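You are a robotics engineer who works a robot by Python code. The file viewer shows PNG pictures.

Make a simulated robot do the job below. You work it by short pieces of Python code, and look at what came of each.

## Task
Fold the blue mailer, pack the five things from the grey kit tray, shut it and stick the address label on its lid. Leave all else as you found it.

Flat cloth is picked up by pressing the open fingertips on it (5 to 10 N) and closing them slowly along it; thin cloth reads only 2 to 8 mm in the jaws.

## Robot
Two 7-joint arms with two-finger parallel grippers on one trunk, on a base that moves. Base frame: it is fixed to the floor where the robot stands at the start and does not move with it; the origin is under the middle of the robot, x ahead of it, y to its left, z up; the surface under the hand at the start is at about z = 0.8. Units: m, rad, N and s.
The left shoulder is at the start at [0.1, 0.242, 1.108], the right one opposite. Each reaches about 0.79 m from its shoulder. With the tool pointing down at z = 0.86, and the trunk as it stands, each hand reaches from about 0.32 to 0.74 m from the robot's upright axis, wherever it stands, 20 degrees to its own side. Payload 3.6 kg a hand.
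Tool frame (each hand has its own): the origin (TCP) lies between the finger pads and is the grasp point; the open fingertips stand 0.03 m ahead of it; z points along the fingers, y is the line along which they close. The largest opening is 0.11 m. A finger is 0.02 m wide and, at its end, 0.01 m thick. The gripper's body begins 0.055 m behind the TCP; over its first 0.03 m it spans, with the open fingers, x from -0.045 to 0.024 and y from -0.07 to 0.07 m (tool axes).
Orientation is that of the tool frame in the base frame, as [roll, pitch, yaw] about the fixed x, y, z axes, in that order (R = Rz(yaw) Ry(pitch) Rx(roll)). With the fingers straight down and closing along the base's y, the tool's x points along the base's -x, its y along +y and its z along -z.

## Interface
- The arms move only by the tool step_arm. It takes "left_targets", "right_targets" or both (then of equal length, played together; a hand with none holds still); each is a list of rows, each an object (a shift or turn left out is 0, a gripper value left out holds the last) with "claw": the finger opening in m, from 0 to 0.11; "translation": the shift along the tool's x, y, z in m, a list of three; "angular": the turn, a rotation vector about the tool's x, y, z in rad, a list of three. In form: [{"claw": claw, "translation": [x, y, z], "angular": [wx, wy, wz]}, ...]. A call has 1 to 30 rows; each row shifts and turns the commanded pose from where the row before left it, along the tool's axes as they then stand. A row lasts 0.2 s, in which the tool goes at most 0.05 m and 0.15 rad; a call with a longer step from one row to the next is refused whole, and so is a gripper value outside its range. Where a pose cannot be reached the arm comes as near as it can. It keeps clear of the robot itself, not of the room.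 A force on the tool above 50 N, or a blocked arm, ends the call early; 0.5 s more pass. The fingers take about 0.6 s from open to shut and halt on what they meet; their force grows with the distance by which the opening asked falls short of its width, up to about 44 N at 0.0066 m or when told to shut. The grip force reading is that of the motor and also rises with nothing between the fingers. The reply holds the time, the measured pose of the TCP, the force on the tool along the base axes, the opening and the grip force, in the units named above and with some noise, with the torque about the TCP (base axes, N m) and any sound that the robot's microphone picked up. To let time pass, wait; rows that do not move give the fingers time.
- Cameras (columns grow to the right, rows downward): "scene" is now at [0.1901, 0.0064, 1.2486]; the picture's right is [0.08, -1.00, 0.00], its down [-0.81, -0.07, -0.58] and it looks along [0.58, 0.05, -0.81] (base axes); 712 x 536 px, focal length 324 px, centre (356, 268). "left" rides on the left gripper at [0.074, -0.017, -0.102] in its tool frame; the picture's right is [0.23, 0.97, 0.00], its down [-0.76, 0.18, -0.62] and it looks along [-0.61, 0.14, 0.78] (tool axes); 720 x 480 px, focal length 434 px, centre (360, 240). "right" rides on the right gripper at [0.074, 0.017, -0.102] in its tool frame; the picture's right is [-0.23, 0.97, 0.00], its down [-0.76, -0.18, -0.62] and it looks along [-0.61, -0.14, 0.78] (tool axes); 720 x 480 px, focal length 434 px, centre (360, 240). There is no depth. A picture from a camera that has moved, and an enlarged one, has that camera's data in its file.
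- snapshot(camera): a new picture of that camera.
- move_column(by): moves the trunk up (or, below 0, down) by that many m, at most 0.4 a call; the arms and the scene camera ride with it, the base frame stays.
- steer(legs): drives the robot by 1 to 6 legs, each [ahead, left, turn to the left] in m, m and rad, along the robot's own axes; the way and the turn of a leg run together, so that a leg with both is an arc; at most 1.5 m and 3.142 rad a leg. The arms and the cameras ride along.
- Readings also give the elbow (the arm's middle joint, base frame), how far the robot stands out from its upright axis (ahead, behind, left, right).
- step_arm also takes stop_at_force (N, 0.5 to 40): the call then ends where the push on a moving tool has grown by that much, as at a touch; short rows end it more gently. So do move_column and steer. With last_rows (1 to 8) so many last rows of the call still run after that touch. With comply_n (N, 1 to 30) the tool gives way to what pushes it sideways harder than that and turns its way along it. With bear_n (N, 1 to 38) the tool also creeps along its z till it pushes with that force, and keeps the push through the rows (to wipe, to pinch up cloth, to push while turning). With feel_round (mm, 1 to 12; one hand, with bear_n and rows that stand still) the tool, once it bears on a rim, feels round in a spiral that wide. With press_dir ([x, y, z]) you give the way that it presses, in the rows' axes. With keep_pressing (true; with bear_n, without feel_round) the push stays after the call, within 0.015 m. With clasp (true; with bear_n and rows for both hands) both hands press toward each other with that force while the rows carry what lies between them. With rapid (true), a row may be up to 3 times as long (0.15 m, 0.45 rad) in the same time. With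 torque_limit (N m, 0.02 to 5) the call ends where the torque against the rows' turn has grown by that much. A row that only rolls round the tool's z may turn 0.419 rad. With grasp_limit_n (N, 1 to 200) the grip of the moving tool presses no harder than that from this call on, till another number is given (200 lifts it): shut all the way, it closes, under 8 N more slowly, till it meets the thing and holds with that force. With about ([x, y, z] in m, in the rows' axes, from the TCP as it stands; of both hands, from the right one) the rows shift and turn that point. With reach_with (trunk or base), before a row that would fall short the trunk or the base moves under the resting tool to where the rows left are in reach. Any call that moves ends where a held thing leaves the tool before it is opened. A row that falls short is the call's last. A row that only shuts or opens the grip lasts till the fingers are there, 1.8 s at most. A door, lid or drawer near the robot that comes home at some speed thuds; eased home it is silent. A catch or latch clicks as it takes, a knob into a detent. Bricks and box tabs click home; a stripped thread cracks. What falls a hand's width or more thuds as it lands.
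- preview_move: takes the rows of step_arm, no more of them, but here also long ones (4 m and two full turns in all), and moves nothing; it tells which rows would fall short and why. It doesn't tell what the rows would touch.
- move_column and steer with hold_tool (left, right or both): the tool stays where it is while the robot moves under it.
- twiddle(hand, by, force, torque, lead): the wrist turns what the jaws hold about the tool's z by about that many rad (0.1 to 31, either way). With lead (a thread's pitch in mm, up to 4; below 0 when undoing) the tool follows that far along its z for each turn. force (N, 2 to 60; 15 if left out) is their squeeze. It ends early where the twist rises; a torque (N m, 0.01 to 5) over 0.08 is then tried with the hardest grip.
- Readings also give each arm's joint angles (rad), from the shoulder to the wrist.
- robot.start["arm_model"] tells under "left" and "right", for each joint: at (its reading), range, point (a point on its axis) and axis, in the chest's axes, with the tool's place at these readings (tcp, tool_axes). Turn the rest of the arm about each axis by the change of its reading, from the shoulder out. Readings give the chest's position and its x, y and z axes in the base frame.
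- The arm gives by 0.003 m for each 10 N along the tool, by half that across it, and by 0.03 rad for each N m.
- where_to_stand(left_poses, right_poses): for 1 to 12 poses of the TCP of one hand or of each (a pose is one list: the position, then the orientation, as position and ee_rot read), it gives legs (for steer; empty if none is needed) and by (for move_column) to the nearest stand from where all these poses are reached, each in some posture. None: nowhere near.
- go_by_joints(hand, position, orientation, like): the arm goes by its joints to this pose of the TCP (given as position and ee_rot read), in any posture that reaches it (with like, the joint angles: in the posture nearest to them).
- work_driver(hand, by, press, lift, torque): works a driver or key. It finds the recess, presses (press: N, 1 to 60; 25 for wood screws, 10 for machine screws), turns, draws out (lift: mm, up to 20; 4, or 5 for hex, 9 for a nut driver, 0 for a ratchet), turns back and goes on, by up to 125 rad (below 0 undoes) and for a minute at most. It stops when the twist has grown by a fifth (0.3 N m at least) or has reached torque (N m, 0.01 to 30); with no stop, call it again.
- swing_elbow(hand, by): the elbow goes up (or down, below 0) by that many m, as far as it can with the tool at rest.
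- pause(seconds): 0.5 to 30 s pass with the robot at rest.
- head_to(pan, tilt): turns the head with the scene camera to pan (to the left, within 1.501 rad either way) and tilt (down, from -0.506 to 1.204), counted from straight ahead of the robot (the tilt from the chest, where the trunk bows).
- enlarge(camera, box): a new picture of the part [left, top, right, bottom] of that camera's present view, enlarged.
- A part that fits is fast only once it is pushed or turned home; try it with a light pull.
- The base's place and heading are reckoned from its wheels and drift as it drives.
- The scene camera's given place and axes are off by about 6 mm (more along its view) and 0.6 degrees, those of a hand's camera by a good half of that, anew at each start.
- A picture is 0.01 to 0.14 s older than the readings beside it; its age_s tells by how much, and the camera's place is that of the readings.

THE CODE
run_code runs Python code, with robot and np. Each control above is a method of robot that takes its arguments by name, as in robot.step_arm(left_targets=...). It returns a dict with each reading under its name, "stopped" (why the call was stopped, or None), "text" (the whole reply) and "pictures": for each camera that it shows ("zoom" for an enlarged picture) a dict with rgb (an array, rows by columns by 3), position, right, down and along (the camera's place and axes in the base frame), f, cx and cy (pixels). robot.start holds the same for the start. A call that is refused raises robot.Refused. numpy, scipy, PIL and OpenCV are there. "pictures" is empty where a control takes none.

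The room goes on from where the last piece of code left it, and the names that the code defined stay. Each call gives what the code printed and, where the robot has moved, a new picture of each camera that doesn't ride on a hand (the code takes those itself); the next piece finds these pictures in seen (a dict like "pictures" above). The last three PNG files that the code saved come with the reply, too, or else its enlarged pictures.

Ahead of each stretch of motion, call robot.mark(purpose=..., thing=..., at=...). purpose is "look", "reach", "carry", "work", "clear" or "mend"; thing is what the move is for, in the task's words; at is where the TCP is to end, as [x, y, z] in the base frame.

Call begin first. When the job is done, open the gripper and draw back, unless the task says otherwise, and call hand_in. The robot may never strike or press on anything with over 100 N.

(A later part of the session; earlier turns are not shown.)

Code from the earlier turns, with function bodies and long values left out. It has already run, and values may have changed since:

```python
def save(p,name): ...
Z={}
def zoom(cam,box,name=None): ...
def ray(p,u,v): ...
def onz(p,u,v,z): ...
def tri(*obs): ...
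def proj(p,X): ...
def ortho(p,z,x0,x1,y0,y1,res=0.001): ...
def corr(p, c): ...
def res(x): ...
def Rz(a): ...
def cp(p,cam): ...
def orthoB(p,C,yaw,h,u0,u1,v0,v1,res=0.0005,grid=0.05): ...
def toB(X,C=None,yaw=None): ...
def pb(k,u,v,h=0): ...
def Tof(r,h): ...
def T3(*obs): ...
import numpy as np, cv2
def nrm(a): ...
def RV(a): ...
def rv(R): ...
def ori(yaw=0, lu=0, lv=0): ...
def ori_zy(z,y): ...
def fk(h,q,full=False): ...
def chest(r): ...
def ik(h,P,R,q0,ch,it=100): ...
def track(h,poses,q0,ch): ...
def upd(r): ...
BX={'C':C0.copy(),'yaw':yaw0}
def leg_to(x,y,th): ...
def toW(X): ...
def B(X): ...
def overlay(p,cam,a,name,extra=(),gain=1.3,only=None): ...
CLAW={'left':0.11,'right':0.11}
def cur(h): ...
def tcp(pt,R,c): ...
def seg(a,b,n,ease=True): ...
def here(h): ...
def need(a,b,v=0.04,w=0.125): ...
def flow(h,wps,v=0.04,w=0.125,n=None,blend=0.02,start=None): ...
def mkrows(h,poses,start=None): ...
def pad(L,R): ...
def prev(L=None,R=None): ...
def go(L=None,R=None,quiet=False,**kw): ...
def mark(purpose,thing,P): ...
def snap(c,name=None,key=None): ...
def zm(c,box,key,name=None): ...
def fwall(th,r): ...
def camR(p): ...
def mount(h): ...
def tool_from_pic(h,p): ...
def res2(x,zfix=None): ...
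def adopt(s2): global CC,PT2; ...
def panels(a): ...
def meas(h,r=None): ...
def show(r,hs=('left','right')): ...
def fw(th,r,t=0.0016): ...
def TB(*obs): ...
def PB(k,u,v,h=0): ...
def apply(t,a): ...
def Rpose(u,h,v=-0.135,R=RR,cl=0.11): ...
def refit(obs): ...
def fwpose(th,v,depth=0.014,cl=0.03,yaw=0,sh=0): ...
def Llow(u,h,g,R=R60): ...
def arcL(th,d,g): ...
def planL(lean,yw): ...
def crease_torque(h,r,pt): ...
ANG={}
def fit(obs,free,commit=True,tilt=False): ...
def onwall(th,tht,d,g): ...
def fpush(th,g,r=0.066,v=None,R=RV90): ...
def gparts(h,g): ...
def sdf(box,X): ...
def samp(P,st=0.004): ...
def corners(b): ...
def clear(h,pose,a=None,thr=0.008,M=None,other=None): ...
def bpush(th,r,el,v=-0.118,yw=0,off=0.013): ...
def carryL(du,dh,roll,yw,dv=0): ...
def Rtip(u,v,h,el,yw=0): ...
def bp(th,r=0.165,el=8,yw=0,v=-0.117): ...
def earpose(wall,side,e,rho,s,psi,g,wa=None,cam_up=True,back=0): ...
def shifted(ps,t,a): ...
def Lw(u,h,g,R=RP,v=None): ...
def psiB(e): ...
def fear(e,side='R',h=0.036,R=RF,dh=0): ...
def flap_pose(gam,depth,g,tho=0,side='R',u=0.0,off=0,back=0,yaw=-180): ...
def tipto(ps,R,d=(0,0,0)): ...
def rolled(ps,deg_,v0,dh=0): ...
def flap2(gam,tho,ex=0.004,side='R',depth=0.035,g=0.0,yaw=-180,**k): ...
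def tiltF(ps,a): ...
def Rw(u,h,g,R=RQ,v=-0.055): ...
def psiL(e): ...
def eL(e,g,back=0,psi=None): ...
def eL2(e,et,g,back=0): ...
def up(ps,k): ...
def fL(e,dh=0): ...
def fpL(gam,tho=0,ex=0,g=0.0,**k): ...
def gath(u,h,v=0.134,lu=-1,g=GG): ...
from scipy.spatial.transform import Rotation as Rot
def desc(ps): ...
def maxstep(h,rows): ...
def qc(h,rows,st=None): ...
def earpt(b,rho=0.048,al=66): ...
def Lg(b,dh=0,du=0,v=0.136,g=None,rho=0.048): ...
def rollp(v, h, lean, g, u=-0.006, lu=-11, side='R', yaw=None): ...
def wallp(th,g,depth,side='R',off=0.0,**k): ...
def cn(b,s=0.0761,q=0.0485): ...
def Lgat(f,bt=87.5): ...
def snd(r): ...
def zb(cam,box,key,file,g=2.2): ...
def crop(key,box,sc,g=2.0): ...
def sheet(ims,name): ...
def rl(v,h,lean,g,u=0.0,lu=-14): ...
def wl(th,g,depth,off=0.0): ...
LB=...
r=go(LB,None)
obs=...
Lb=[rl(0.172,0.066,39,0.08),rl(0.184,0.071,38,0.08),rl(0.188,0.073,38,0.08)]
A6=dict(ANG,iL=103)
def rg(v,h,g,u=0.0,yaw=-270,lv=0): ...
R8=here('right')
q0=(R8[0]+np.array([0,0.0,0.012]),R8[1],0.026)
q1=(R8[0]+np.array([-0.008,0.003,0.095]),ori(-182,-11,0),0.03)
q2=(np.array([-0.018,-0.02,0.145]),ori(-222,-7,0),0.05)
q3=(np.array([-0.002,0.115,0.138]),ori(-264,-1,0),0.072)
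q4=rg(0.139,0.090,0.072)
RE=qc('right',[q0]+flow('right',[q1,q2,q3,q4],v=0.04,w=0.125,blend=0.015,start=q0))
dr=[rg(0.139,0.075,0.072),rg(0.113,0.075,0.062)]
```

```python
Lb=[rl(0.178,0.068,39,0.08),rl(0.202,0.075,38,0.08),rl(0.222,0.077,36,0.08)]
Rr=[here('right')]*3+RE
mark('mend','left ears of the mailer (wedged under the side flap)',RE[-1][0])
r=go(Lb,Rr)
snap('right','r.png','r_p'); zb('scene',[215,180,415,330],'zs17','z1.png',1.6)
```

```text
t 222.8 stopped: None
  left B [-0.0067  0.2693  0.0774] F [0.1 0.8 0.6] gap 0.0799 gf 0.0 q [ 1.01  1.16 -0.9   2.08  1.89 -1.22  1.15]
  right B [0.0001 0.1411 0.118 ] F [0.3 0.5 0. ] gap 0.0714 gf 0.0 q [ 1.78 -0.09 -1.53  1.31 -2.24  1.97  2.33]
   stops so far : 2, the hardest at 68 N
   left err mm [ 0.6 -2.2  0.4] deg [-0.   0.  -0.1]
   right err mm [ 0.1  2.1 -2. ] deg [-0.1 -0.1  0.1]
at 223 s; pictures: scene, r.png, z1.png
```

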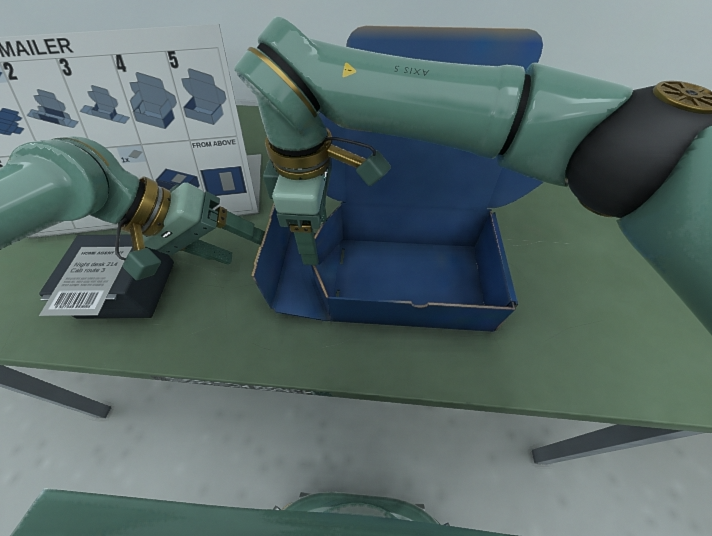

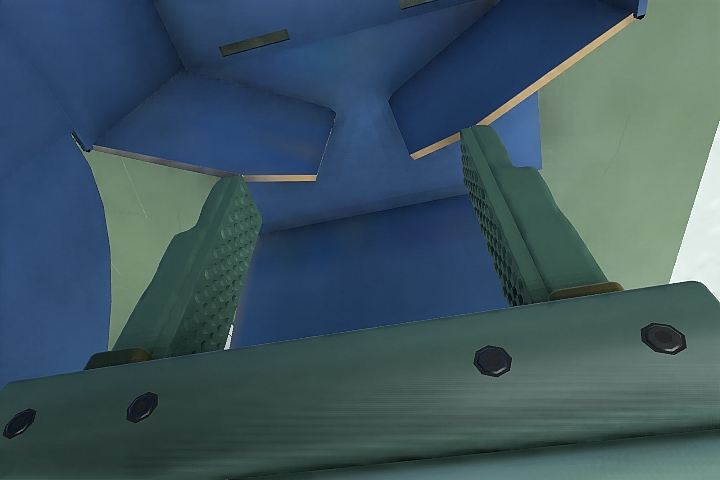

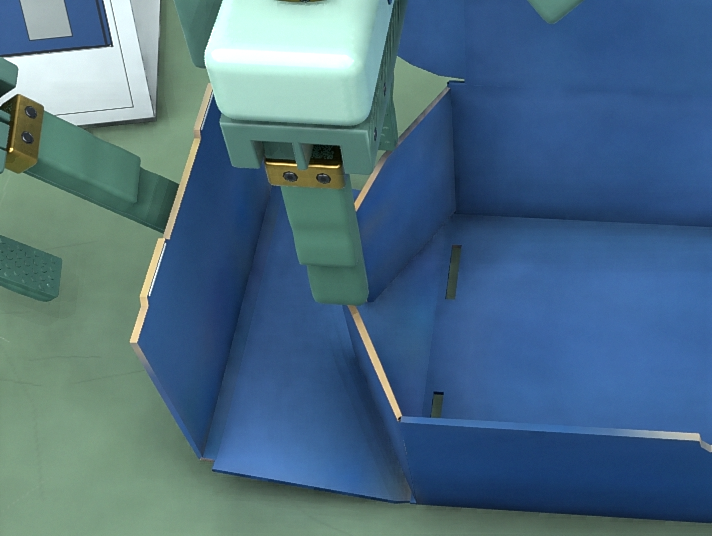

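```python
obs=[('zs17',214,469,'oL',2),('zs17',136,343,'iL',2),('zs17',402,418,'F',1),('zs17',413,501,'F',0),('zs17',449,88,'BL',4),('zs17',453,246,'slot11',2),('zs17',461,246,'slot11',3),('zs17',446,299,'slot11',1),('zs17',454,299,'slot11',0),('zs17',434,392,'slot1-1',1),('zs17',443,392,'slot1-1',0),
('r_p',219,46,'slot11',3),('r_p',224,57,'slot11',2),('r_p',288,29,'slot11',0),('r_p',290,39,'slot11',1),('r_p',401,10,'slot1-1',1),('r_p',335,113,'BL',1),('r_p',316,178,'BL',2),('r_p',92,147,'BL',4),('r_p',388,101,'FL',1),('r_p',412,158,'FL',2),('r_p',634,17,'FL',4),('r_p',542,168,'oL',2)]
ANG.update(iL=72)
f=fit(obs,['oL','iL','F','B','FL','BL'],commit=True)
pn=panels(ANG); print(np.round(pn['FL'][3],4),np.round(pn['BL'][3],4)); print(desc(here('right')),desc(here('left')))
overlay(Z['r_p'],'right',ANG,'or.png')
```

```text
{'x': -0.2, 'y': -6.7, 'yaw': 0.6, 'oL': 12.9, 'iL': 71.7, 'F': 85.6, 'B': 85.3, 'FL': 63.0, 'BL': 63.2} res px [2.  1.8 3.1 3.9 0.4 0.7 0.9 0.8 1.6 0.3 0.8 1.3 1.3 1.2 0.2 0.  0.4 0.4 0.9 2.3 0.5 0.8 1.2]
[-0.0406  0.1438  0.0795] [0.0409 0.1437 0.0797]
P=[0.0017 0.1457 0.12  ] z=[ 0.  0. -1.] y=[-1.    0.01  0.  ] c=0.072 P=[-0.0042  0.2782  0.077 ] z=[ 0.236 -0.573 -0.785] y=[ 0.008  0.809 -0.588] c=0.08
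at 223 s; pictures: or.png
```

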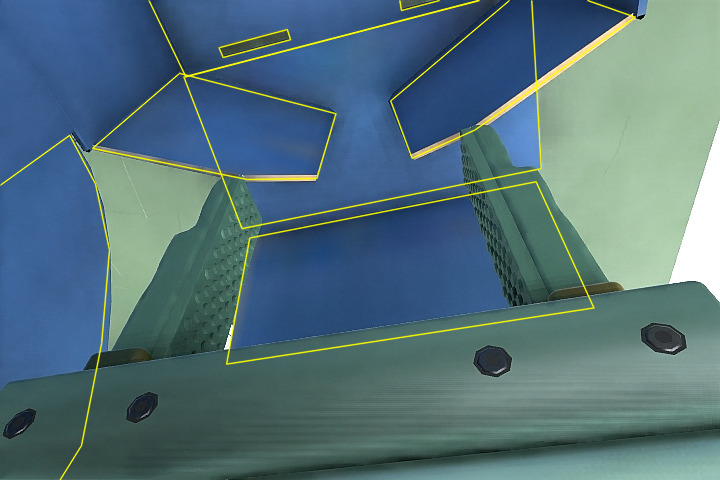

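```python
RF=[rg(0.140,0.082,0.072),rg(0.138,0.077,0.072),rg(0.137,0.0768,0.072),rg(0.131,0.0768,0.068),rg(0.124,0.0768,0.068),rg(0.117,0.0768,0.063),rg(0.112,0.0768,0.063)]
Lh=here('left')
LF=[Lh]*4+[rl(0.216,0.082,37,0.08),rl(0.202,0.088,39,0.08),rl(0.188,0.094,41,0.08),rl(0.175,0.097,43,0.08),rl(0.163,0.096,45,0.08)]
print(maxstep('left',LF),maxstep('right',RF))
mark('mend','left ears of the mailer (draw in) and left side wall (fold up)',RF[-1][0])
r=go(LF,RF)
snap('right','r.png','r_q'); snap('left','l.png','l_q'); zb('scene',[215,180,415,330],'zs18','z1.png',1.6)
```

```text
[0.015 0.035] [0.01 0.01]
t 225.0 stopped: None
  left B [-0.0068  0.2107  0.0892] F [ 0.8 -0.5  0.1] gap 0.0799 gf 0.0 q [ 0.96  1.03 -0.87  2.12  1.78 -1.12  1.25]
  right B [-0.0004  0.1167  0.1093] F [-1.4  0.9 10.4] gap 0.0623 gf 0.0 q [ 1.76  0.03 -1.53  1.45 -2.26  1.94  2.35]
   stops so far : 2, the hardest at 68 N
   left err mm [ 0.5 -1.1  0.9] deg [-0.3 -0.3  0.3]
   right err mm [-0.4  4.7  2.5] deg [ 0.3 -0.5  0.2]
at 225 s; pictures: scene, r.png, l.png, z1.png
```

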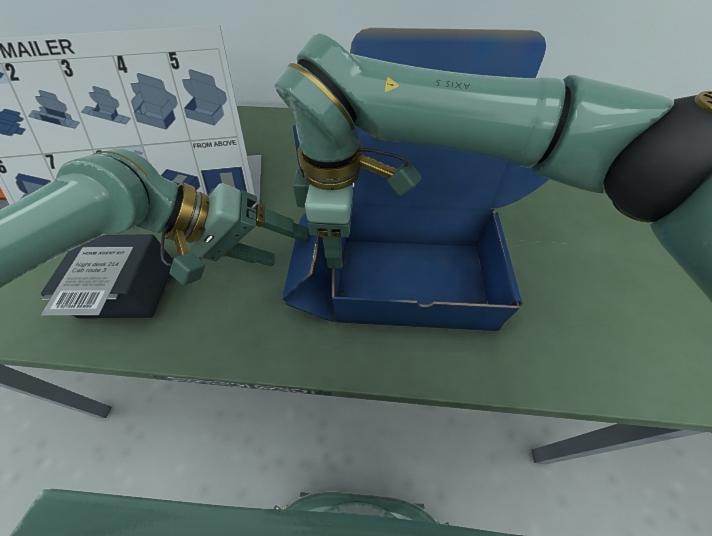

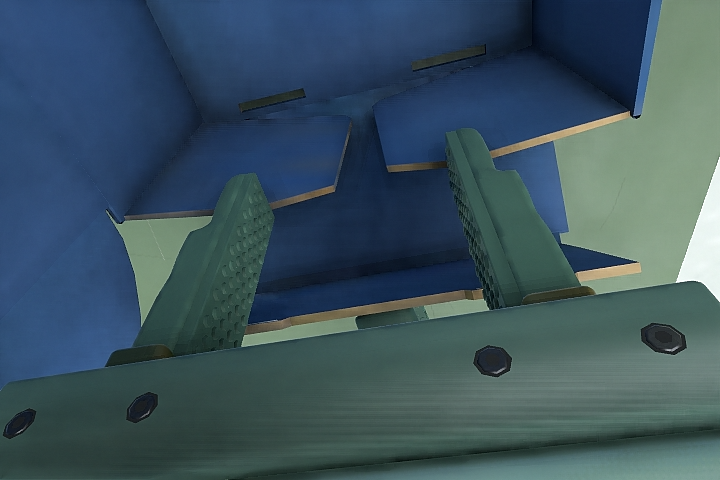

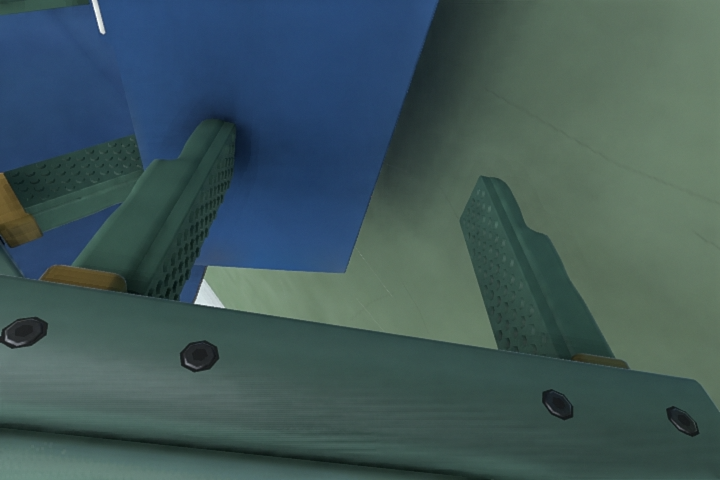

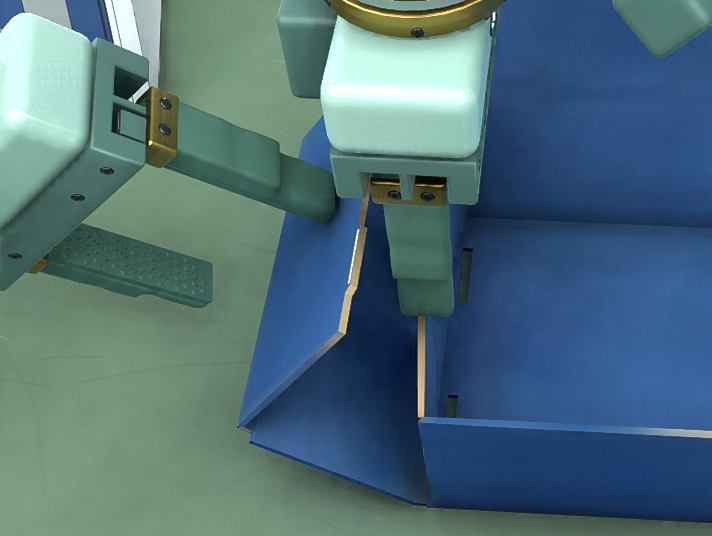

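```python
obs=[('zs18',251,442,'oL',2),('zs18',343,334,'iL',2),('zs18',240,427,'iL',3),('zs18',422,418,'F',1),('zs18',431,506,'F',0),('zs18',472,249,'slot11',3),('zs18',466,303,'slot11',0),('zs18',457,396,'slot1-1',0),
('r_q',238,103,'slot11',3),('r_q',242,111,'slot11',2),('r_q',304,88,'slot11',0),('r_q',305,97,'slot11',1),('r_q',412,62,'slot1-1',0),('r_q',413,71,'slot1-1',1),('r_q',486,45,'slot1-1',3),('r_q',486,54,'slot1-1',2),('r_q',352,120,'BL',1),('r_q',334,188,'BL',2),('r_q',125,217,'BL',4),('r_q',373,106,'FL',1),('r_q',388,168,'FL',2),('r_q',630,115,'FL',4),('r_q',567,232,'oL',2),('r_q',640,268,'iL',2),('l_q',346,272,'iL',0)]
ANG.update(iL=90,oL=35,FL=85,BL=85)
f=fit(obs,['oL','iL','F','B','FL','BL'],commit=True)
pn=panels(ANG); print(np.round(pn['oL'][1],4),np.round(pn['iL'][:2],4)); print(desc(here('right')),desc(here('left')))
```

```text
{'x': -0.5, 'y': -5.6, 'yaw': 0.6, 'oL': 34.5, 'iL': 91.6, 'F': 86.7, 'B': 85.9, 'FL': 84.5, 'BL': 81.8} res px [6.6 2.6 1.3 4.9 0.7 0.4 0.8 0.8 1.6 2.1 1.7 0.4 1.2 0.8 1.2 0.1 1.8 2.2 2.  0.8 1.7 1.  1.2 3.3 3.8]
[0.0826 0.1915 0.0472] [[0.0786 0.1926 0.0533]
 [0.0756 0.1454 0.1179]]
P=[0.0017 0.1176 0.1068] z=[ 0.  0. -1.] y=[-1.    0.01  0.  ] c=0.063 P=[-0.0046  0.2175  0.0883] z=[ 0.235 -0.688 -0.686] y=[ 0.007  0.707 -0.707] c=0.08
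at 225 s; pictures: none, as the robot has not moved
```

```python
R9=here('right')
def rdrag(al,dh):
    a=np.radians(al); a0=np.radians(83)
    return (R9[0]+np.array([0,0.053*(np.cos(a)-np.cos(a0)),dh]),R9[1],0.063+0.106*(np.sin(a0)-np.sin(a)))
RG=[rdrag(86,-0.001),rdrag(96,-0.0012),rdrag(107,-0.0015),rdrag(117,-0.0018),rdrag(125,-0.002),rdrag(131,-0.002)]
RG=qc('right',RG); print([round(p[2],4) for p in RG])
Lh=here('left')
LG=[Lh]*3+[rl(0.160,0.092,46,0.08),rl(0.152,0.087,47,0.08),rl(0.145,0.082,47,0.08),rl(0.140,0.082,46,0.072),rl(0.136,0.083,45,0.064),wl(45,0.057,0.017)]
print(maxstep('left',LG),maxstep('right',RG)); 
A7=dict(ANG,FL=130,BL=130,oL=46,iL=115)
print(clear('right',RG[-1],A7,0.015,other=LG[-1]), clear('left',LG[-1],A7,0.012))
mark('work','left side wall of the mailer (fold up over the ears)',LG[-1][0])
r=go(LG,RG)
snap('right','r.png','r_r'); snap('left','l.png','l_r'); zb('scene',[235,180,435,330],'zs19','z1.png',1.6)
```

```text
[0.063, 0.063, np.float64(0.0668), np.float64(0.0738), np.float64(0.0814), np.float64(0.0882)]
[0.01 0.02] [0.01 0.  ]
['tip+/FL -1', 'tip-/BL 0'] ['tip+/oL 3', 'tip+/iL 9', 'tip-/iL 1']
t 227.2 stopped: None
  left B [-0.0063  0.172   0.087 ] F [-0.3  0.5  0.9] gap 0.0568 gf 0.0 q [ 1.01  0.9  -0.93  2.14  1.64 -1.16  1.44]
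  right B [0.0019 0.0787 0.1051] F [-0.4  0.1  5.2] gap 0.0888 gf 0.0 q [ 1.75  0.16 -1.54  1.57 -2.25  1.94  2.35]
   stops so far : 2, the hardest at 68 N
   left err mm [ 1.  -0.2  0.6] deg [ 0.  -0.2  0.1]
   right err mm [0.2 2.3 0.3] deg [0.1 0.3 0.1]
at 227 s; pictures: scene, r.png, l.png, z1.png
```

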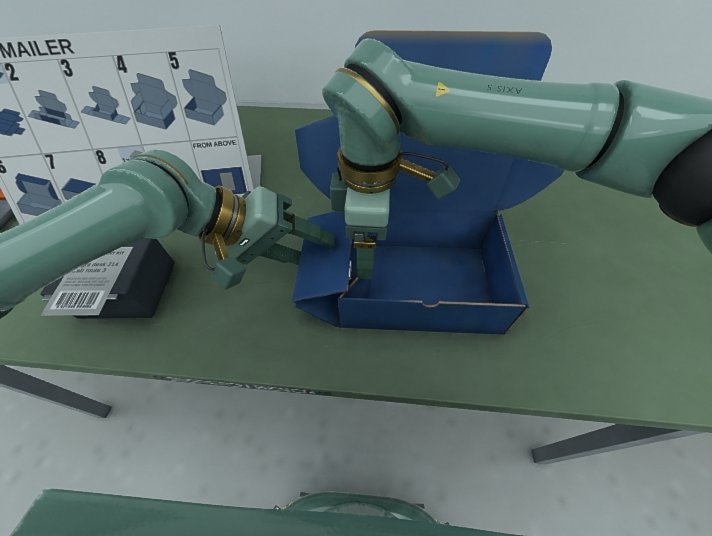

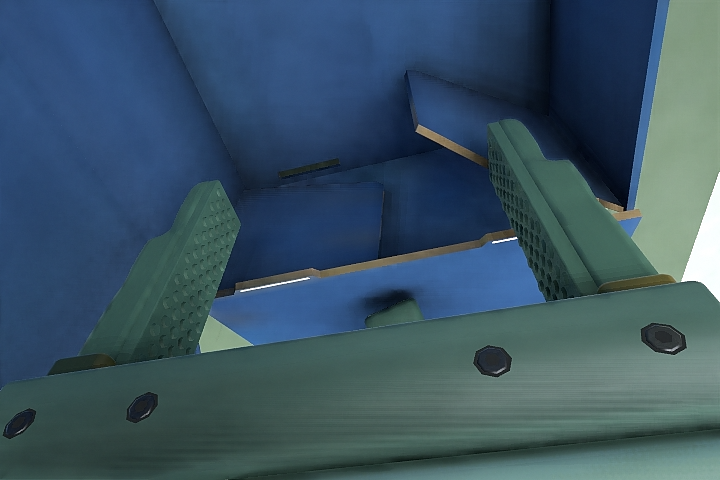

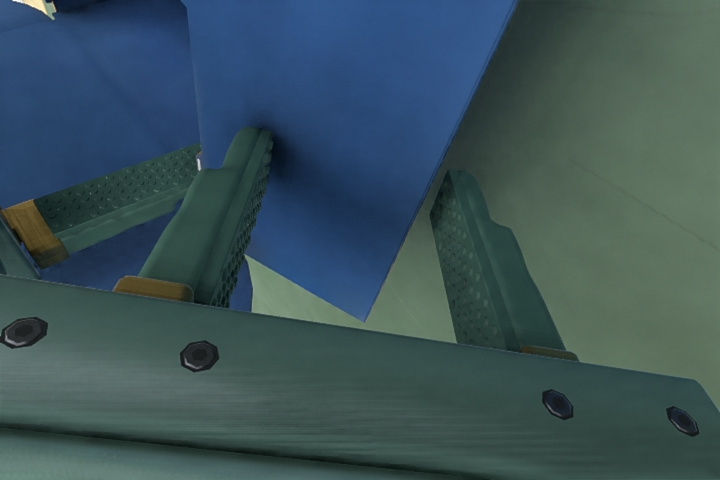

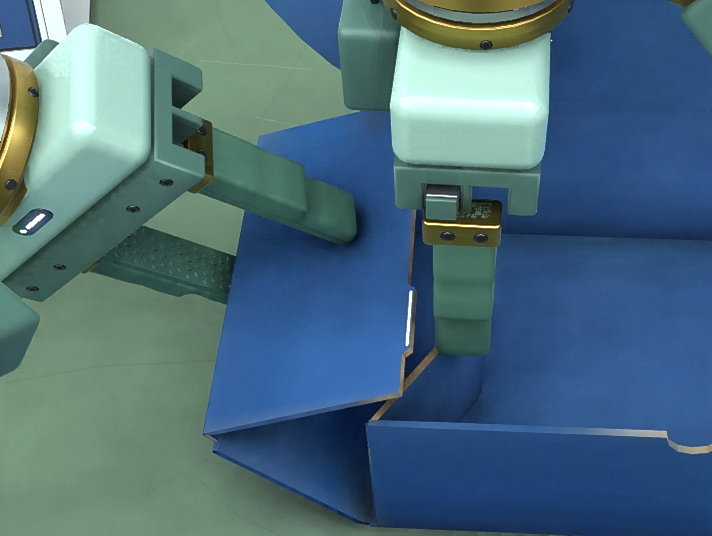

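```python
obs=[('zs19',214,451,'oL',2),('zs19',401,396,'iL',2),('zs19',205,435,'iL',3),('zs19',260,136,'iL',0),('zs19',369,422,'F',1),('zs19',374,526,'F',0),
('r_r',278,171,'slot11',3),('r_r',280,179,'slot11',2),('r_r',339,158,'slot11',0),('r_r',340,165,'slot11',1),('r_r',384,183,'BL',1),('r_r',407,70,'FL',1),('r_r',417,128,'FL',2),('r_r',626,207,'FL',4),('r_r',640,213,'iL',2),('l_r',365,321,'iL',0),('l_r',249,257,'iL',1)][:-1]
ANG.update(iL=110,oL=42,FL=120,BL=85)
f=fit(obs,['oL','iL','F','FL','BL'],commit=True)
pn=panels(ANG); print(np.round(pn['oL'][1],4),np.round(pn['iL'][:2],4),np.round(pn['FL'][3],4)); print(desc(here('right')),desc(here('left')))
def tips(h):
    P,R=cur(h); g=CLAW[h]
    return [np.round(P+0.03*R[:,2]+s*g/2*R[:,1],4) for s in (-1,1)]
print(tips('left'),tips('right'))
overlay(Z['r_r'],'right',ANG,'or.png'); overlay(Z['zs19'],'scene',ANG,'os.png')
```

```text
{'x': -5.8, 'y': -6.6, 'yaw': 1.2, 'oL': 44.1, 'iL': 113.3, 'F': 91.5, 'FL': 122.6, 'BL': 83.0} res px [7.7 1.1 5.2 5.4 1.2 4.1 2.5 1.1 1.6 0.8 1.7 0.5 1.2 5.2 1.2 3.6]
[0.0826 0.1827 0.0579] [[0.0786 0.1815 0.0641]
 [0.0756 0.1078 0.0948]] [-0.0352  0.0914  0.0749]
P=[0.0091 0.0828 0.1048] z=[ 0.  0. -1.] y=[-1.    0.03  0.  ] c=0.08821067657036628 P=[0.0021 0.1788 0.0864] z=[ 0.228 -0.691 -0.686] y=[ 0.014  0.707 -0.707] c=0.057
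[array([0.0086, 0.1379, 0.086 ]), array([0.0094, 0.1782, 0.0457])] [array([0.0532, 0.0815, 0.0748]), array([-0.035 ,  0.0841,  0.0748])]
at 227 s; pictures: or.png, os.png
```

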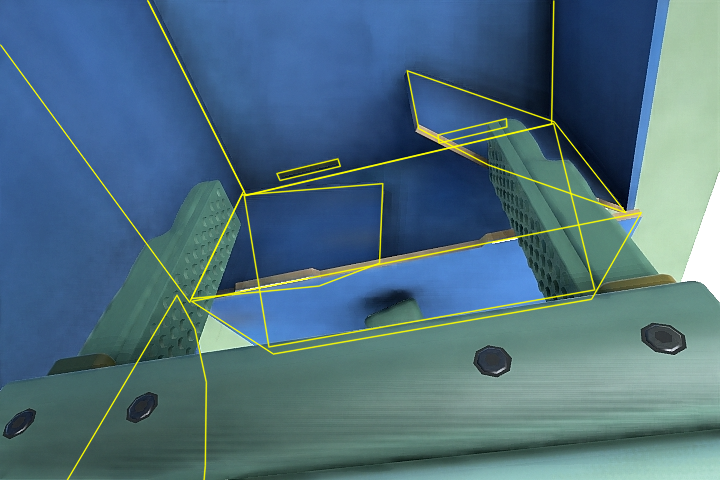

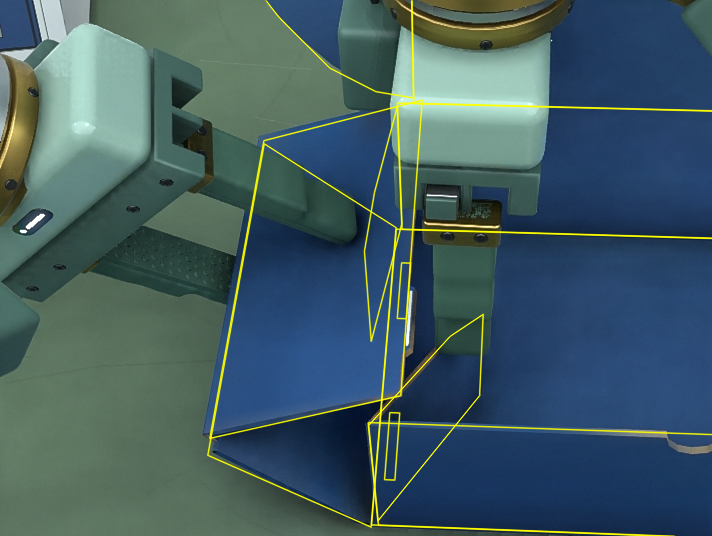

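```python
LH=[wl(45,0.057,0.016),wl(45.5,0.051,0.020),wl(46,0.051,0.023)]
print([desc(p) for p in LH],maxstep('left',LH))
mark('work','left side wall of the mailer (fold up over the ears)',LH[-1][0])
r=go(LH+[LH[-1]],None)
print(tips('left'), r['right_wrist_force'])
snap('right','r.png','r_s'); zb('scene',[235,180,435,330],'zs20','z1.png',1.6)
```

```text
['P=[-0.0073  0.1729  0.0871] z=[ 0.242 -0.686 -0.686] y=[ 0.     0.707 -0.707] c=0.057', 'P=[-0.0073  0.1715  0.0826] z=[ 0.242 -0.68  -0.692] y=[ 0.     0.713 -0.701] c=0.051', 'P=[-0.0073  0.1687  0.0809] z=[ 0.242 -0.674 -0.698] y=[ 0.     0.719 -0.695] c=0.051'] [0.011 0.02 ]
t 228.1 stopped: None
  left B [-0.0051  0.1705  0.0856] F [0.6 3.2 9.1] gap 0.0513 gf 2.5 q [ 1.    0.89 -0.94  2.18  1.56 -1.17  1.53]
   stops so far : 2, the hardest at 68 N
   left err mm [2.2 1.8 4.7] deg [-0.5 -0.2  0.3]
[array([-0.    ,  0.1301,  0.0776]), array([-0.    ,  0.1668,  0.0422])] [1.2, 0.5, 5.7]
at 228 s; pictures: scene, r.png, z1.png
```

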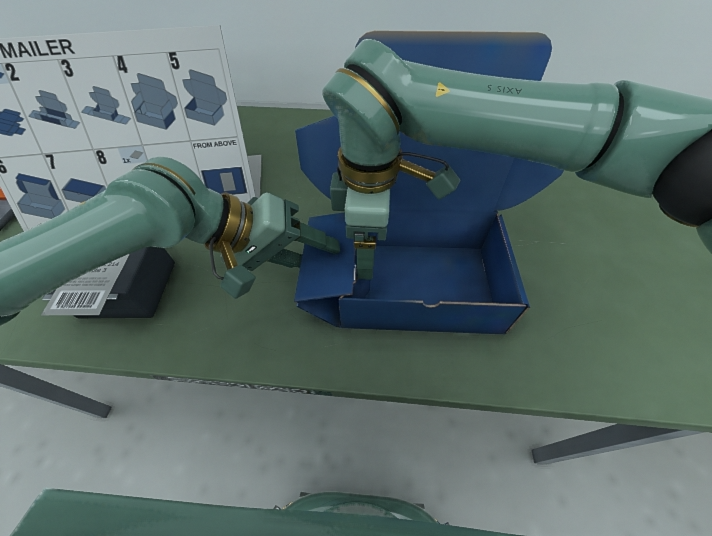

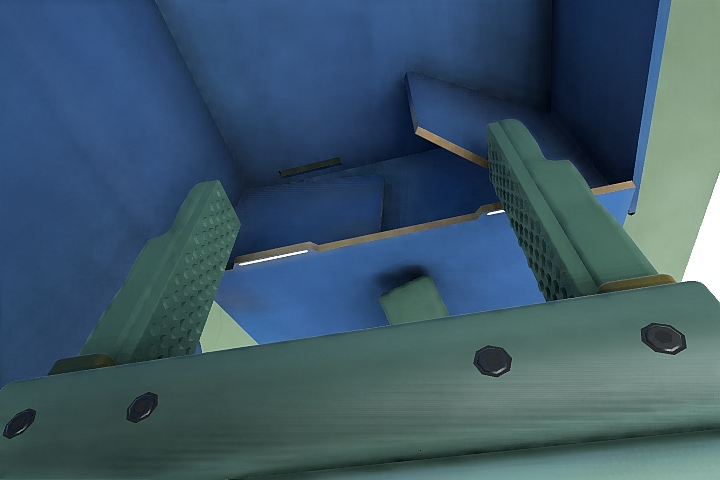

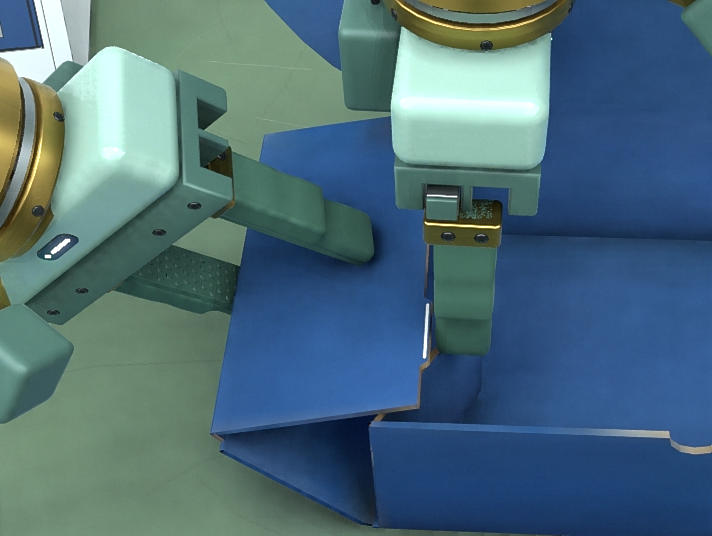

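```python
g=CLAW['right']
W=[rg(0.076,0.092,g,u=0.008),rg(0.04,0.102,g,u=0.005),rg(-0.10,0.102,g),rg(-0.122,0.090,g)]
RH=flow('right',W,v=0.04,w=0.125,blend=0.008)+[rg(-0.122,0.083,g),rg(-0.122,0.0795,g)]
print(len(RH),maxstep('right',RH))
A8=dict(ANG,oL=46,iL=118,FL=90)
for p in RH: print(np.round(p[0],3),clear('right',p,A8,0.01,other=here('left')))
if prev(None,RH):
    mark('reach','right wall of the mailer (hold the box down)',RH[-1][0])
    r=go(None,RH)
    print(r['left_wrist_force'])
    snap('left','l.png','l_t'); zb('scene',[255,180,555,350],'zs21','z1.png',1.6)
```

```text
9 [0.035 0.03 ]
[0.007 0.068 0.124] []
[0.005 0.038 0.132] []
[0.004 0.003 0.132] []
[ 0.002 -0.032  0.132] []
[ 0.001 -0.067  0.132] []
[ 0.    -0.098  0.131] []
[ 0.    -0.122  0.12 ] ['tip+/oR 7', 'tip-/oR 7', 'tip+/iR 7', 'tip-/iR 7']
[ 0.    -0.122  0.113] ['tip+/FR 6', 'tip-/BR 3', 'tip+/oR -0', 'tip-/oR -0', 'tip+/iR -0', 'tip-/iR -0']
[ 0.    -0.122  0.11 ] ['tip+/FR 2', 'tip-/BR -0', 'tip+/oR -4', 'tip-/oR -4', 'tip+/iR -4', 'tip-/iR -4']
preview: 9 rows: every row is in reach
t 230.2 stopped: None
  right B [ 0.0002 -0.1209  0.1137] F [-2.2  0.6 15.6] gap 0.0887 gf 0.1 q [ 1.78  0.78 -1.55  1.94 -2.2   1.92  2.08]
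   stops so far : 2, the hardest at 68 N
   right err mm [0.2 1.1 4.2] deg [ 0.1 -0.1 -0.1]
[4.1, 1.9, 7.7]
at 230 s; pictures: scene, l.png, z1.png
```

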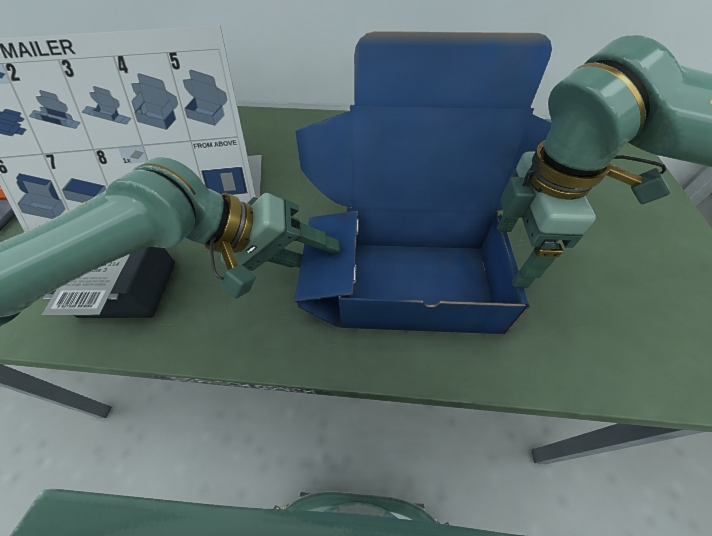

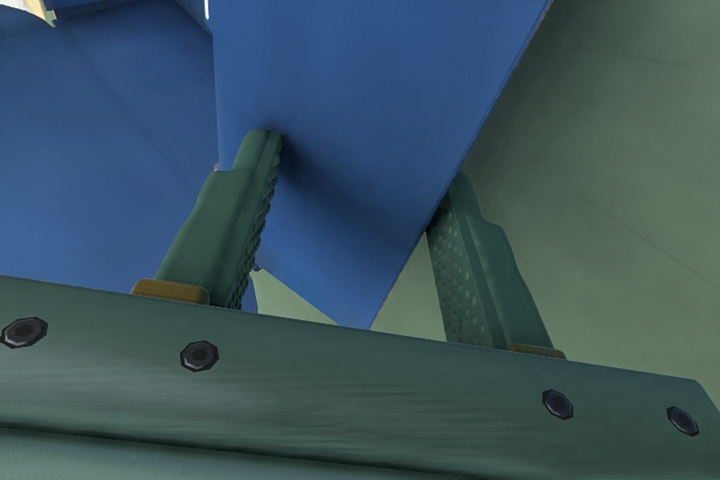

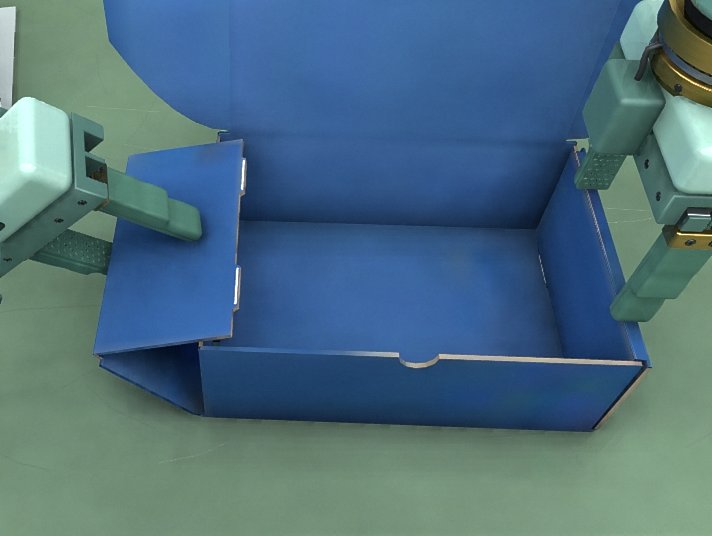

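```python
obs=[('zs21',201,346,'F',1),('zs21',643,363,'F',2),('zs21',203,414,'F',0),('zs21',594,429,'F',3),('zs21',101,365,'oL',2),('zs21',230,336,'iL',2),('zs21',242,141,'iL',1),('zs21',95,355,'iL',3),('zs21',128,156,'iL',0),('zs21',219,134,'B',1),('zs21',574,143,'B',2)]
ANG.update(iL=118,oL=47,FL=88,BL=86)
f=fit(obs,['oL','iL','F','B'],commit=False)
LI=[wl(t,g,d) for t,g,d in ((48,0.056,0.016),(53,0.06,0.011),(60,0.06,0.009),(67,0.06,0.009),(74,0.06,0.009),(81,0.056,0.010),(88,0.056,0.013))]
print(maxstep('left',LI),clear('left',LI[-1],dict(ANG,oL=89,iL=105),0.012,other=here('right')))
mark('work','left side wall of the mailer (fold up over the ears)',LI[-1][0])
r=go(LI,None)
print(r['right_wrist_force'])
snap('left','l.png','l_u'); zb('scene',[255,180,555,350],'zs22','z1.png',1.6)
```

```text
{'x': 0.7, 'y': -0.9, 'yaw': -0.0, 'oL': 44.9, 'iL': 119.5, 'F': 90.7, 'B': 86.2} res px [1.5 1.  3.3 5.4 6.8 0.3 0.3 1.4 4.  0.5 3. ]
[0.014 0.122] ['tip+/FL 6', 'tip+/BL 3', 'tip+/oL 3', 'tip+/iL 8', 'tip-/iL -3']
t 232.0 stopped: None
  left B [-0.0077  0.0998  0.1011] F [0.1 1.7 1.5] gap 0.0558 gf 0.1 q [ 1.64  0.36 -1.47  1.96  1.87 -2.03  2.28]
   stops so far : 2, the hardest at 68 N
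   left err mm [-0.4 -0.2  0.7] deg [ 0.  -0.5  0.2]
[-3.5, 0.7, 15.3]
at 232 s; pictures: scene, l.png, z1.png
```

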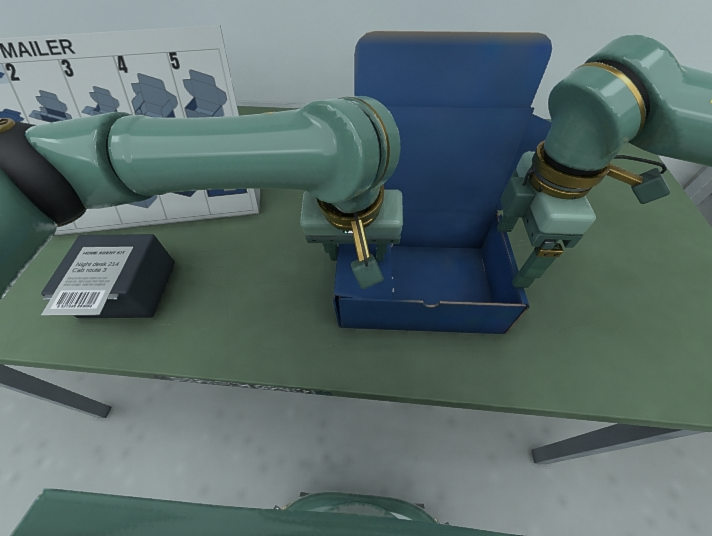

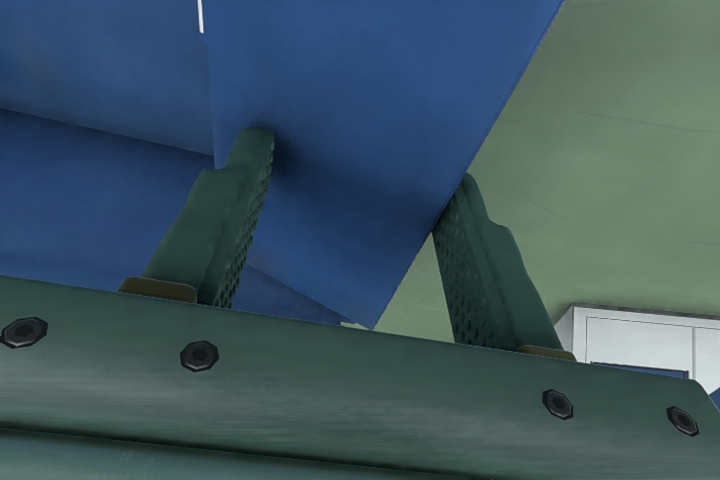

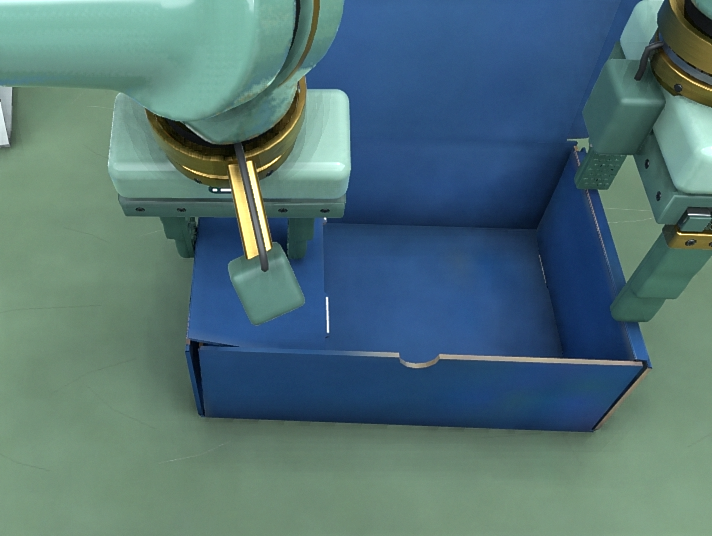

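```python
f=fit(obs,['oL','iL','F','B'],commit=True); ANG.update(oL=89,iL=106,FL=90,BL=90)
gd=[(0.056,0.019),(0.052,0.026),(0.047,0.033),(0.042,0.040),(0.037,0.046),(0.032,0.052),(0.027,0.057),(0.022,0.061),(0.0175,0.065),(0.0135,0.069),(0.0135,0.073),(0.0135,0.077),(0.0135,0.080),(0.0135,0.083),(0.0135,0.085)]
offs=[0.002,0.003,0.003,0.003,0.003,0.003,0.003,0.003,0.003,0.0035,0.004,0.0045,0.005,0.0055,0.0055]
LJ=[wl(90,g,d,off=o) for (g,d),o in zip(gd,offs)]
cl=[0.056]+[p[2] for p in LJ]
LJ=[(p[0],p[1],c) for p,c in zip(LJ+[LJ[-1]],cl)]
for p in LJ[-7:]: print(desc(p),[c for c in clear('left',p,dict(ANG,oL=90,iL=180),0.006,other=here('right')) if 'oL' not in c and 'iL' not in c and 'FL' not in c and 'BL' not in c])
print(maxstep('left',LJ))
mark('work','left inner wall of the mailer (roll in and press tabs home)',LJ[-1][0])
r=go(LJ,None)
print(snd(r),r['right_wrist_force'],Rz(BX['yaw']).T@np.array(r['left_torque']))
snap('left','l.png','l_v'); zb('scene',[305,240,425,330],'zs23','z1.png',2.0)
```

```text
{'x': 0.7, 'y': -0.9, 'yaw': -0.0, 'oL': 44.9, 'iL': 119.5, 'F': 90.7, 'B': 86.2} res px [1.5 1.  3.3 5.4 6.8 0.3 0.3 1.4 4.  0.5 3. ]
P=[-0.0073  0.1212  0.0436] z=[ 0.242  0.    -0.97 ] y=[0. 1. 0.] c=0.0175 []
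P=[-0.0073  0.1218  0.0396] z=[ 0.242  0.    -0.97 ] y=[0. 1. 0.] c=0.0135 []
P=[-0.0073  0.1222  0.0356] z=[ 0.242  0.    -0.97 ] y=[0. 1. 0.] c=0.0135 ['tip-/base 4']
P=[-0.0073  0.1228  0.0326] z=[ 0.242  0.    -0.97 ] y=[0. 1. 0.] c=0.0135 ['tip-/base 1', 'tip+/table 3', 'tip-/table 3']
P=[-0.0073  0.1232  0.0296] z=[ 0.242  0.    -0.97 ] y=[0. 1. 0.] c=0.0135 ['tip-/base -1', 'tip+/table 0', 'tip-/table 0']
P=[-0.0073  0.1232  0.0276] z=[ 0.242  0.    -0.97 ] y=[0. 1. 0.] c=0.0135 ['tip-/base -3', 'tip+/table -2', 'tip-/table -2']
P=[-0.0073  0.1232  0.0276] z=[ 0.242  0.    -0.97 ] y=[0. 1. 0.] c=0.0135 ['tip-/base -3', 'tip+/table -2', 'tip-/table -2']
[0.008 0.035]
t 235.4 stopped: None
  left B [-0.0071  0.1204  0.0348] F [-1.9 -4.2 18.1] gap 0.0135 gf 0.0 q [ 1.49  0.4  -1.51  1.95  1.7  -1.97  2.2 ]
   stops so far : 2, the hardest at 68 N
   left err mm [ 0.2 -2.9  7.2] deg [0.  0.3 0.3]
[] [1.0, 1.0, 14.1] [0.0986 0.5333 0.15  ]
at 236 s; pictures: scene, l.png, z1.png
```

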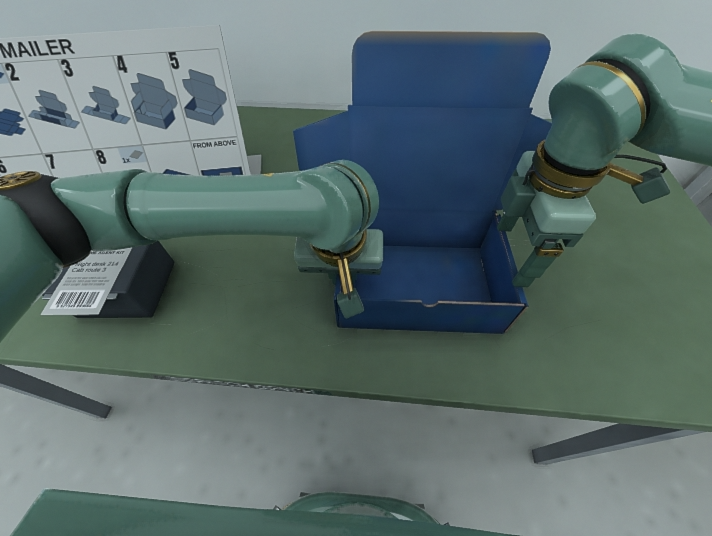

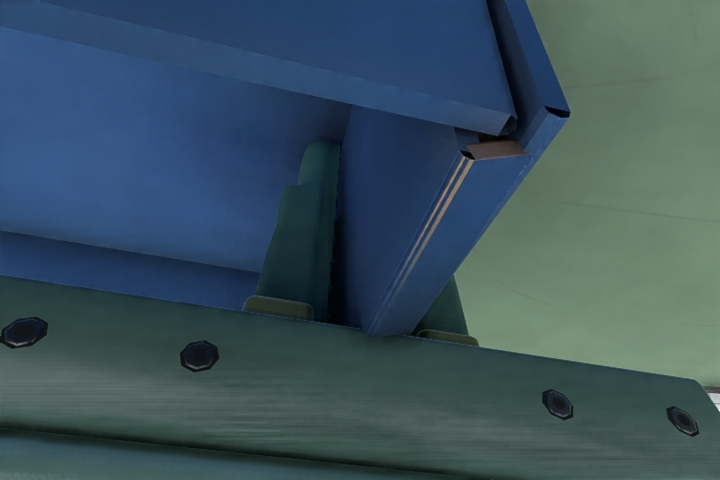

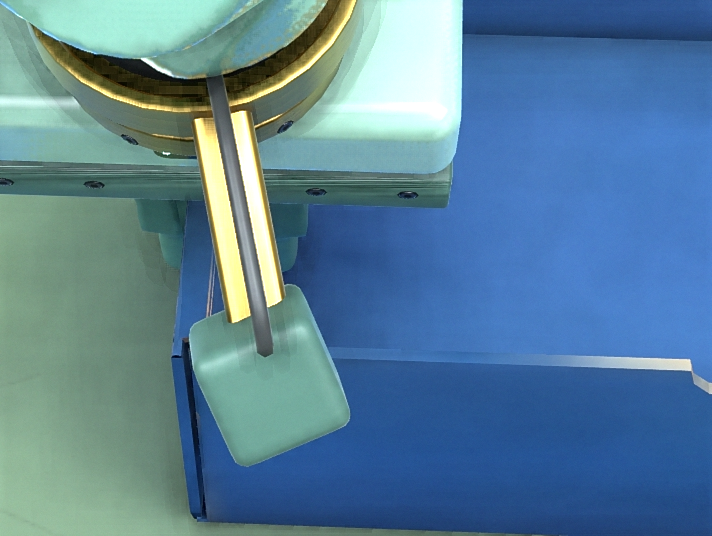

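```python
L5=here('left')
rows=[(L5[0]+np.array([0,dv,dh]),L5[1],0.0135) for dv,dh in ((0.001,-0.0007),(0.002,-0.0015),(0.002,-0.0015))]
r=go(rows,None)
print(snd(r),r['right_wrist_force'],Rz(BX['yaw']).T@np.array(r['left_torque']))
snap('left','l.png','l_w')
```

```text
t 236.3 stopped: None
  left B [-0.0085  0.1212  0.0351] F [ -1.1 -10.6  19. ] gap 0.0136 gf 0.2 q [ 1.49  0.4  -1.51  1.95  1.7  -1.98  2.21]
   stops so far : 2, the hardest at 68 N
   left err mm [-1.3 -4.   9. ] deg [0.4 0.5 0.4]
[] [2.0, 0.9, 13.4] [0.396  0.5777 0.28  ]
at 236 s; pictures: scene, l.png
```

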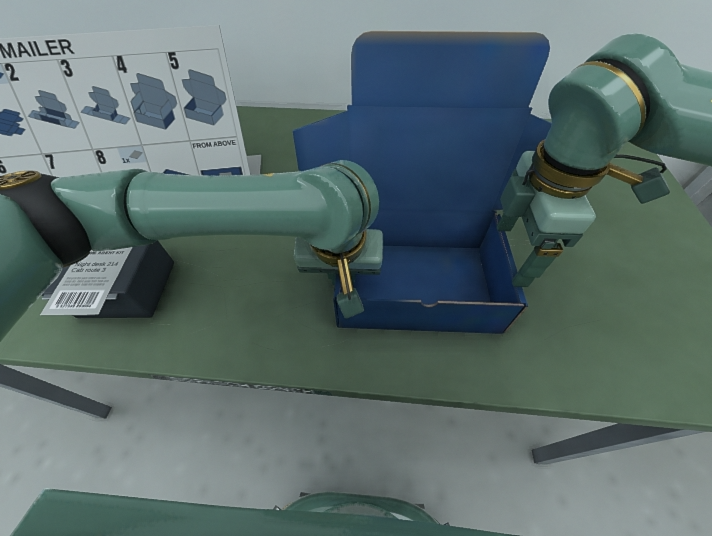

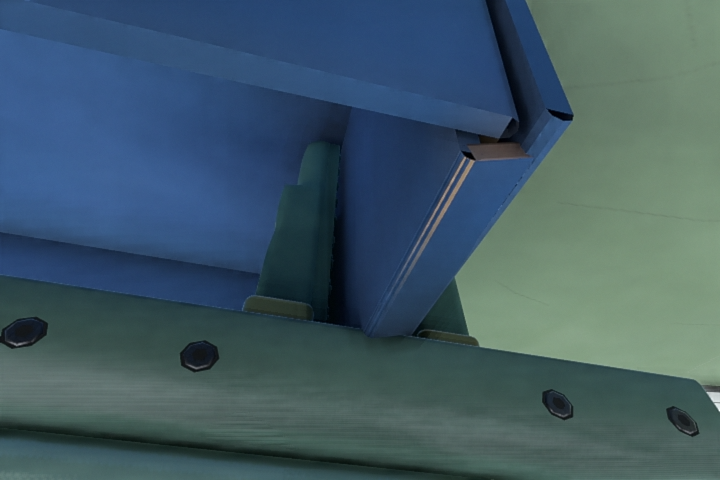

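```python
L6=here('left')
piv=L6[0]+np.array([0,0,0.05])
def rot_about(ps,axis,degs,piv,d=(0,0,0)):
    Q=Rot.from_rotvec(np.radians(degs)*np.array(axis,float)).as_matrix()
    return (piv+Q@(ps[0]-piv)+np.array(d),Q@ps[1],ps[2])
rows=[rot_about(L6,(1,0,0),a,piv,(0,dv,0)) for a,dv in ((0.8,-0.0005),(1.6,-0.001),(2.2,-0.0015),(2.2,-0.0015))]
print(desc(L6),desc(rows[-1]))
r=go(rows,None)
print(snd(r),r['right_wrist_force'],Rz(BX['yaw']).T@np.array(r['left_torque']))
snap('left','l.png','l_x')
```

```text
P=[-0.0073  0.1252  0.0261] z=[ 0.242  0.    -0.97 ] y=[-0.  1.  0.] c=0.0135 P=[-0.0073  0.1257  0.0261] z=[ 0.242  0.037 -0.97 ] y=[-0.     0.999  0.038] c=0.0135
t 237.4 stopped: None
  left B [-0.0089  0.1219  0.0353] F [-0.2 -7.3 20. ] gap 0.0144 gf 3.6 q [ 1.5   0.4  -1.52  1.94  1.71 -1.99  2.21]
   stops so far : 2, the hardest at 68 N
   left err mm [-1.6 -3.8  9.2] deg [-0.7  0.5 -0. ]
[] [0.0, 0.8, 13.4] [-0.2497  0.488   0.01  ]
at 237 s; pictures: scene, l.png
```

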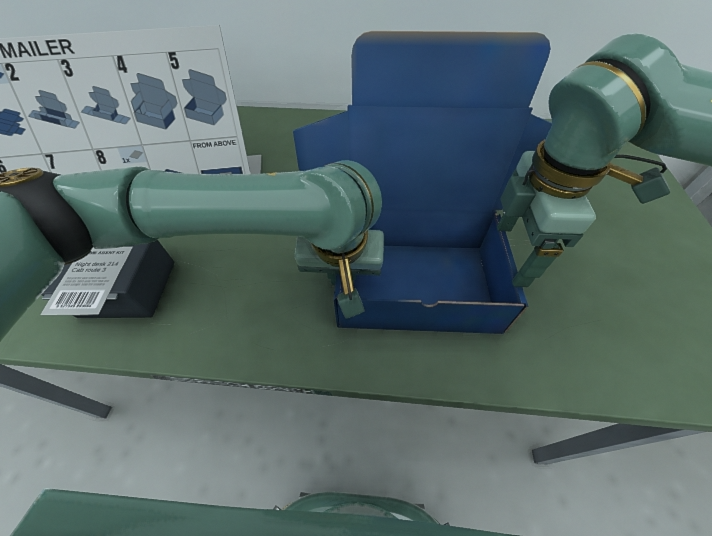

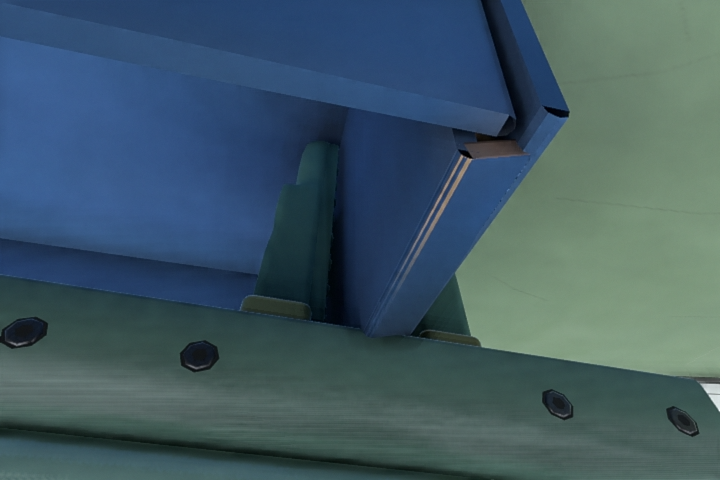

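```python
zb('left',[420,70,600,190],'zl5','z1.png',1.8); zb('left',[270,80,420,180],'zl6','z2.png',3.0)
def onplane(key,x,y,axis,val):
    a=PB(key,x,y,0.0); b=PB(key,x,y,0.05); a=np.array(a); b=np.array(b)
    t=(val-a[axis])/(b[axis]-a[axis]); return np.round(a+t*(b-a),4)
for n,(x,y) in dict(t_in=(472,160),t_out=(531,155),b_in=(467,144),b_out=(519,140),notch=(459,151)).items(): print(n,onplane('l_x',x,y,0,-0.0786))
print('outer top',onplane('l_x',569,114,0,-0.0826),onplane('l_x',545,108,0,-0.0826))
print('F top',onplane('l_x',499,136,2,0.0815),onplane('l_x',505,116,2,0.0815))
print('foot',PB('l_x',347,108,0.002),PB('l_x',340,143,0.002))
```

```text
t_in [-0.0786  0.119   0.0837]
t_out [-0.0786  0.1255  0.0812]
b_in [-0.0786  0.1189  0.0815]
b_out [-0.0786  0.1247  0.0792]
notch [-0.0786  0.1179  0.0828]
outer top [-0.0826  0.1276  0.0794] [-0.0826  0.1251  0.0793]
F top [-0.0802  0.1213  0.0815] [-0.0823  0.1208  0.0815]
foot [-0.0246  0.1146  0.002 ] [-0.011  0.115  0.002]
at 237 s; pictures: z1.png, z2.png
```

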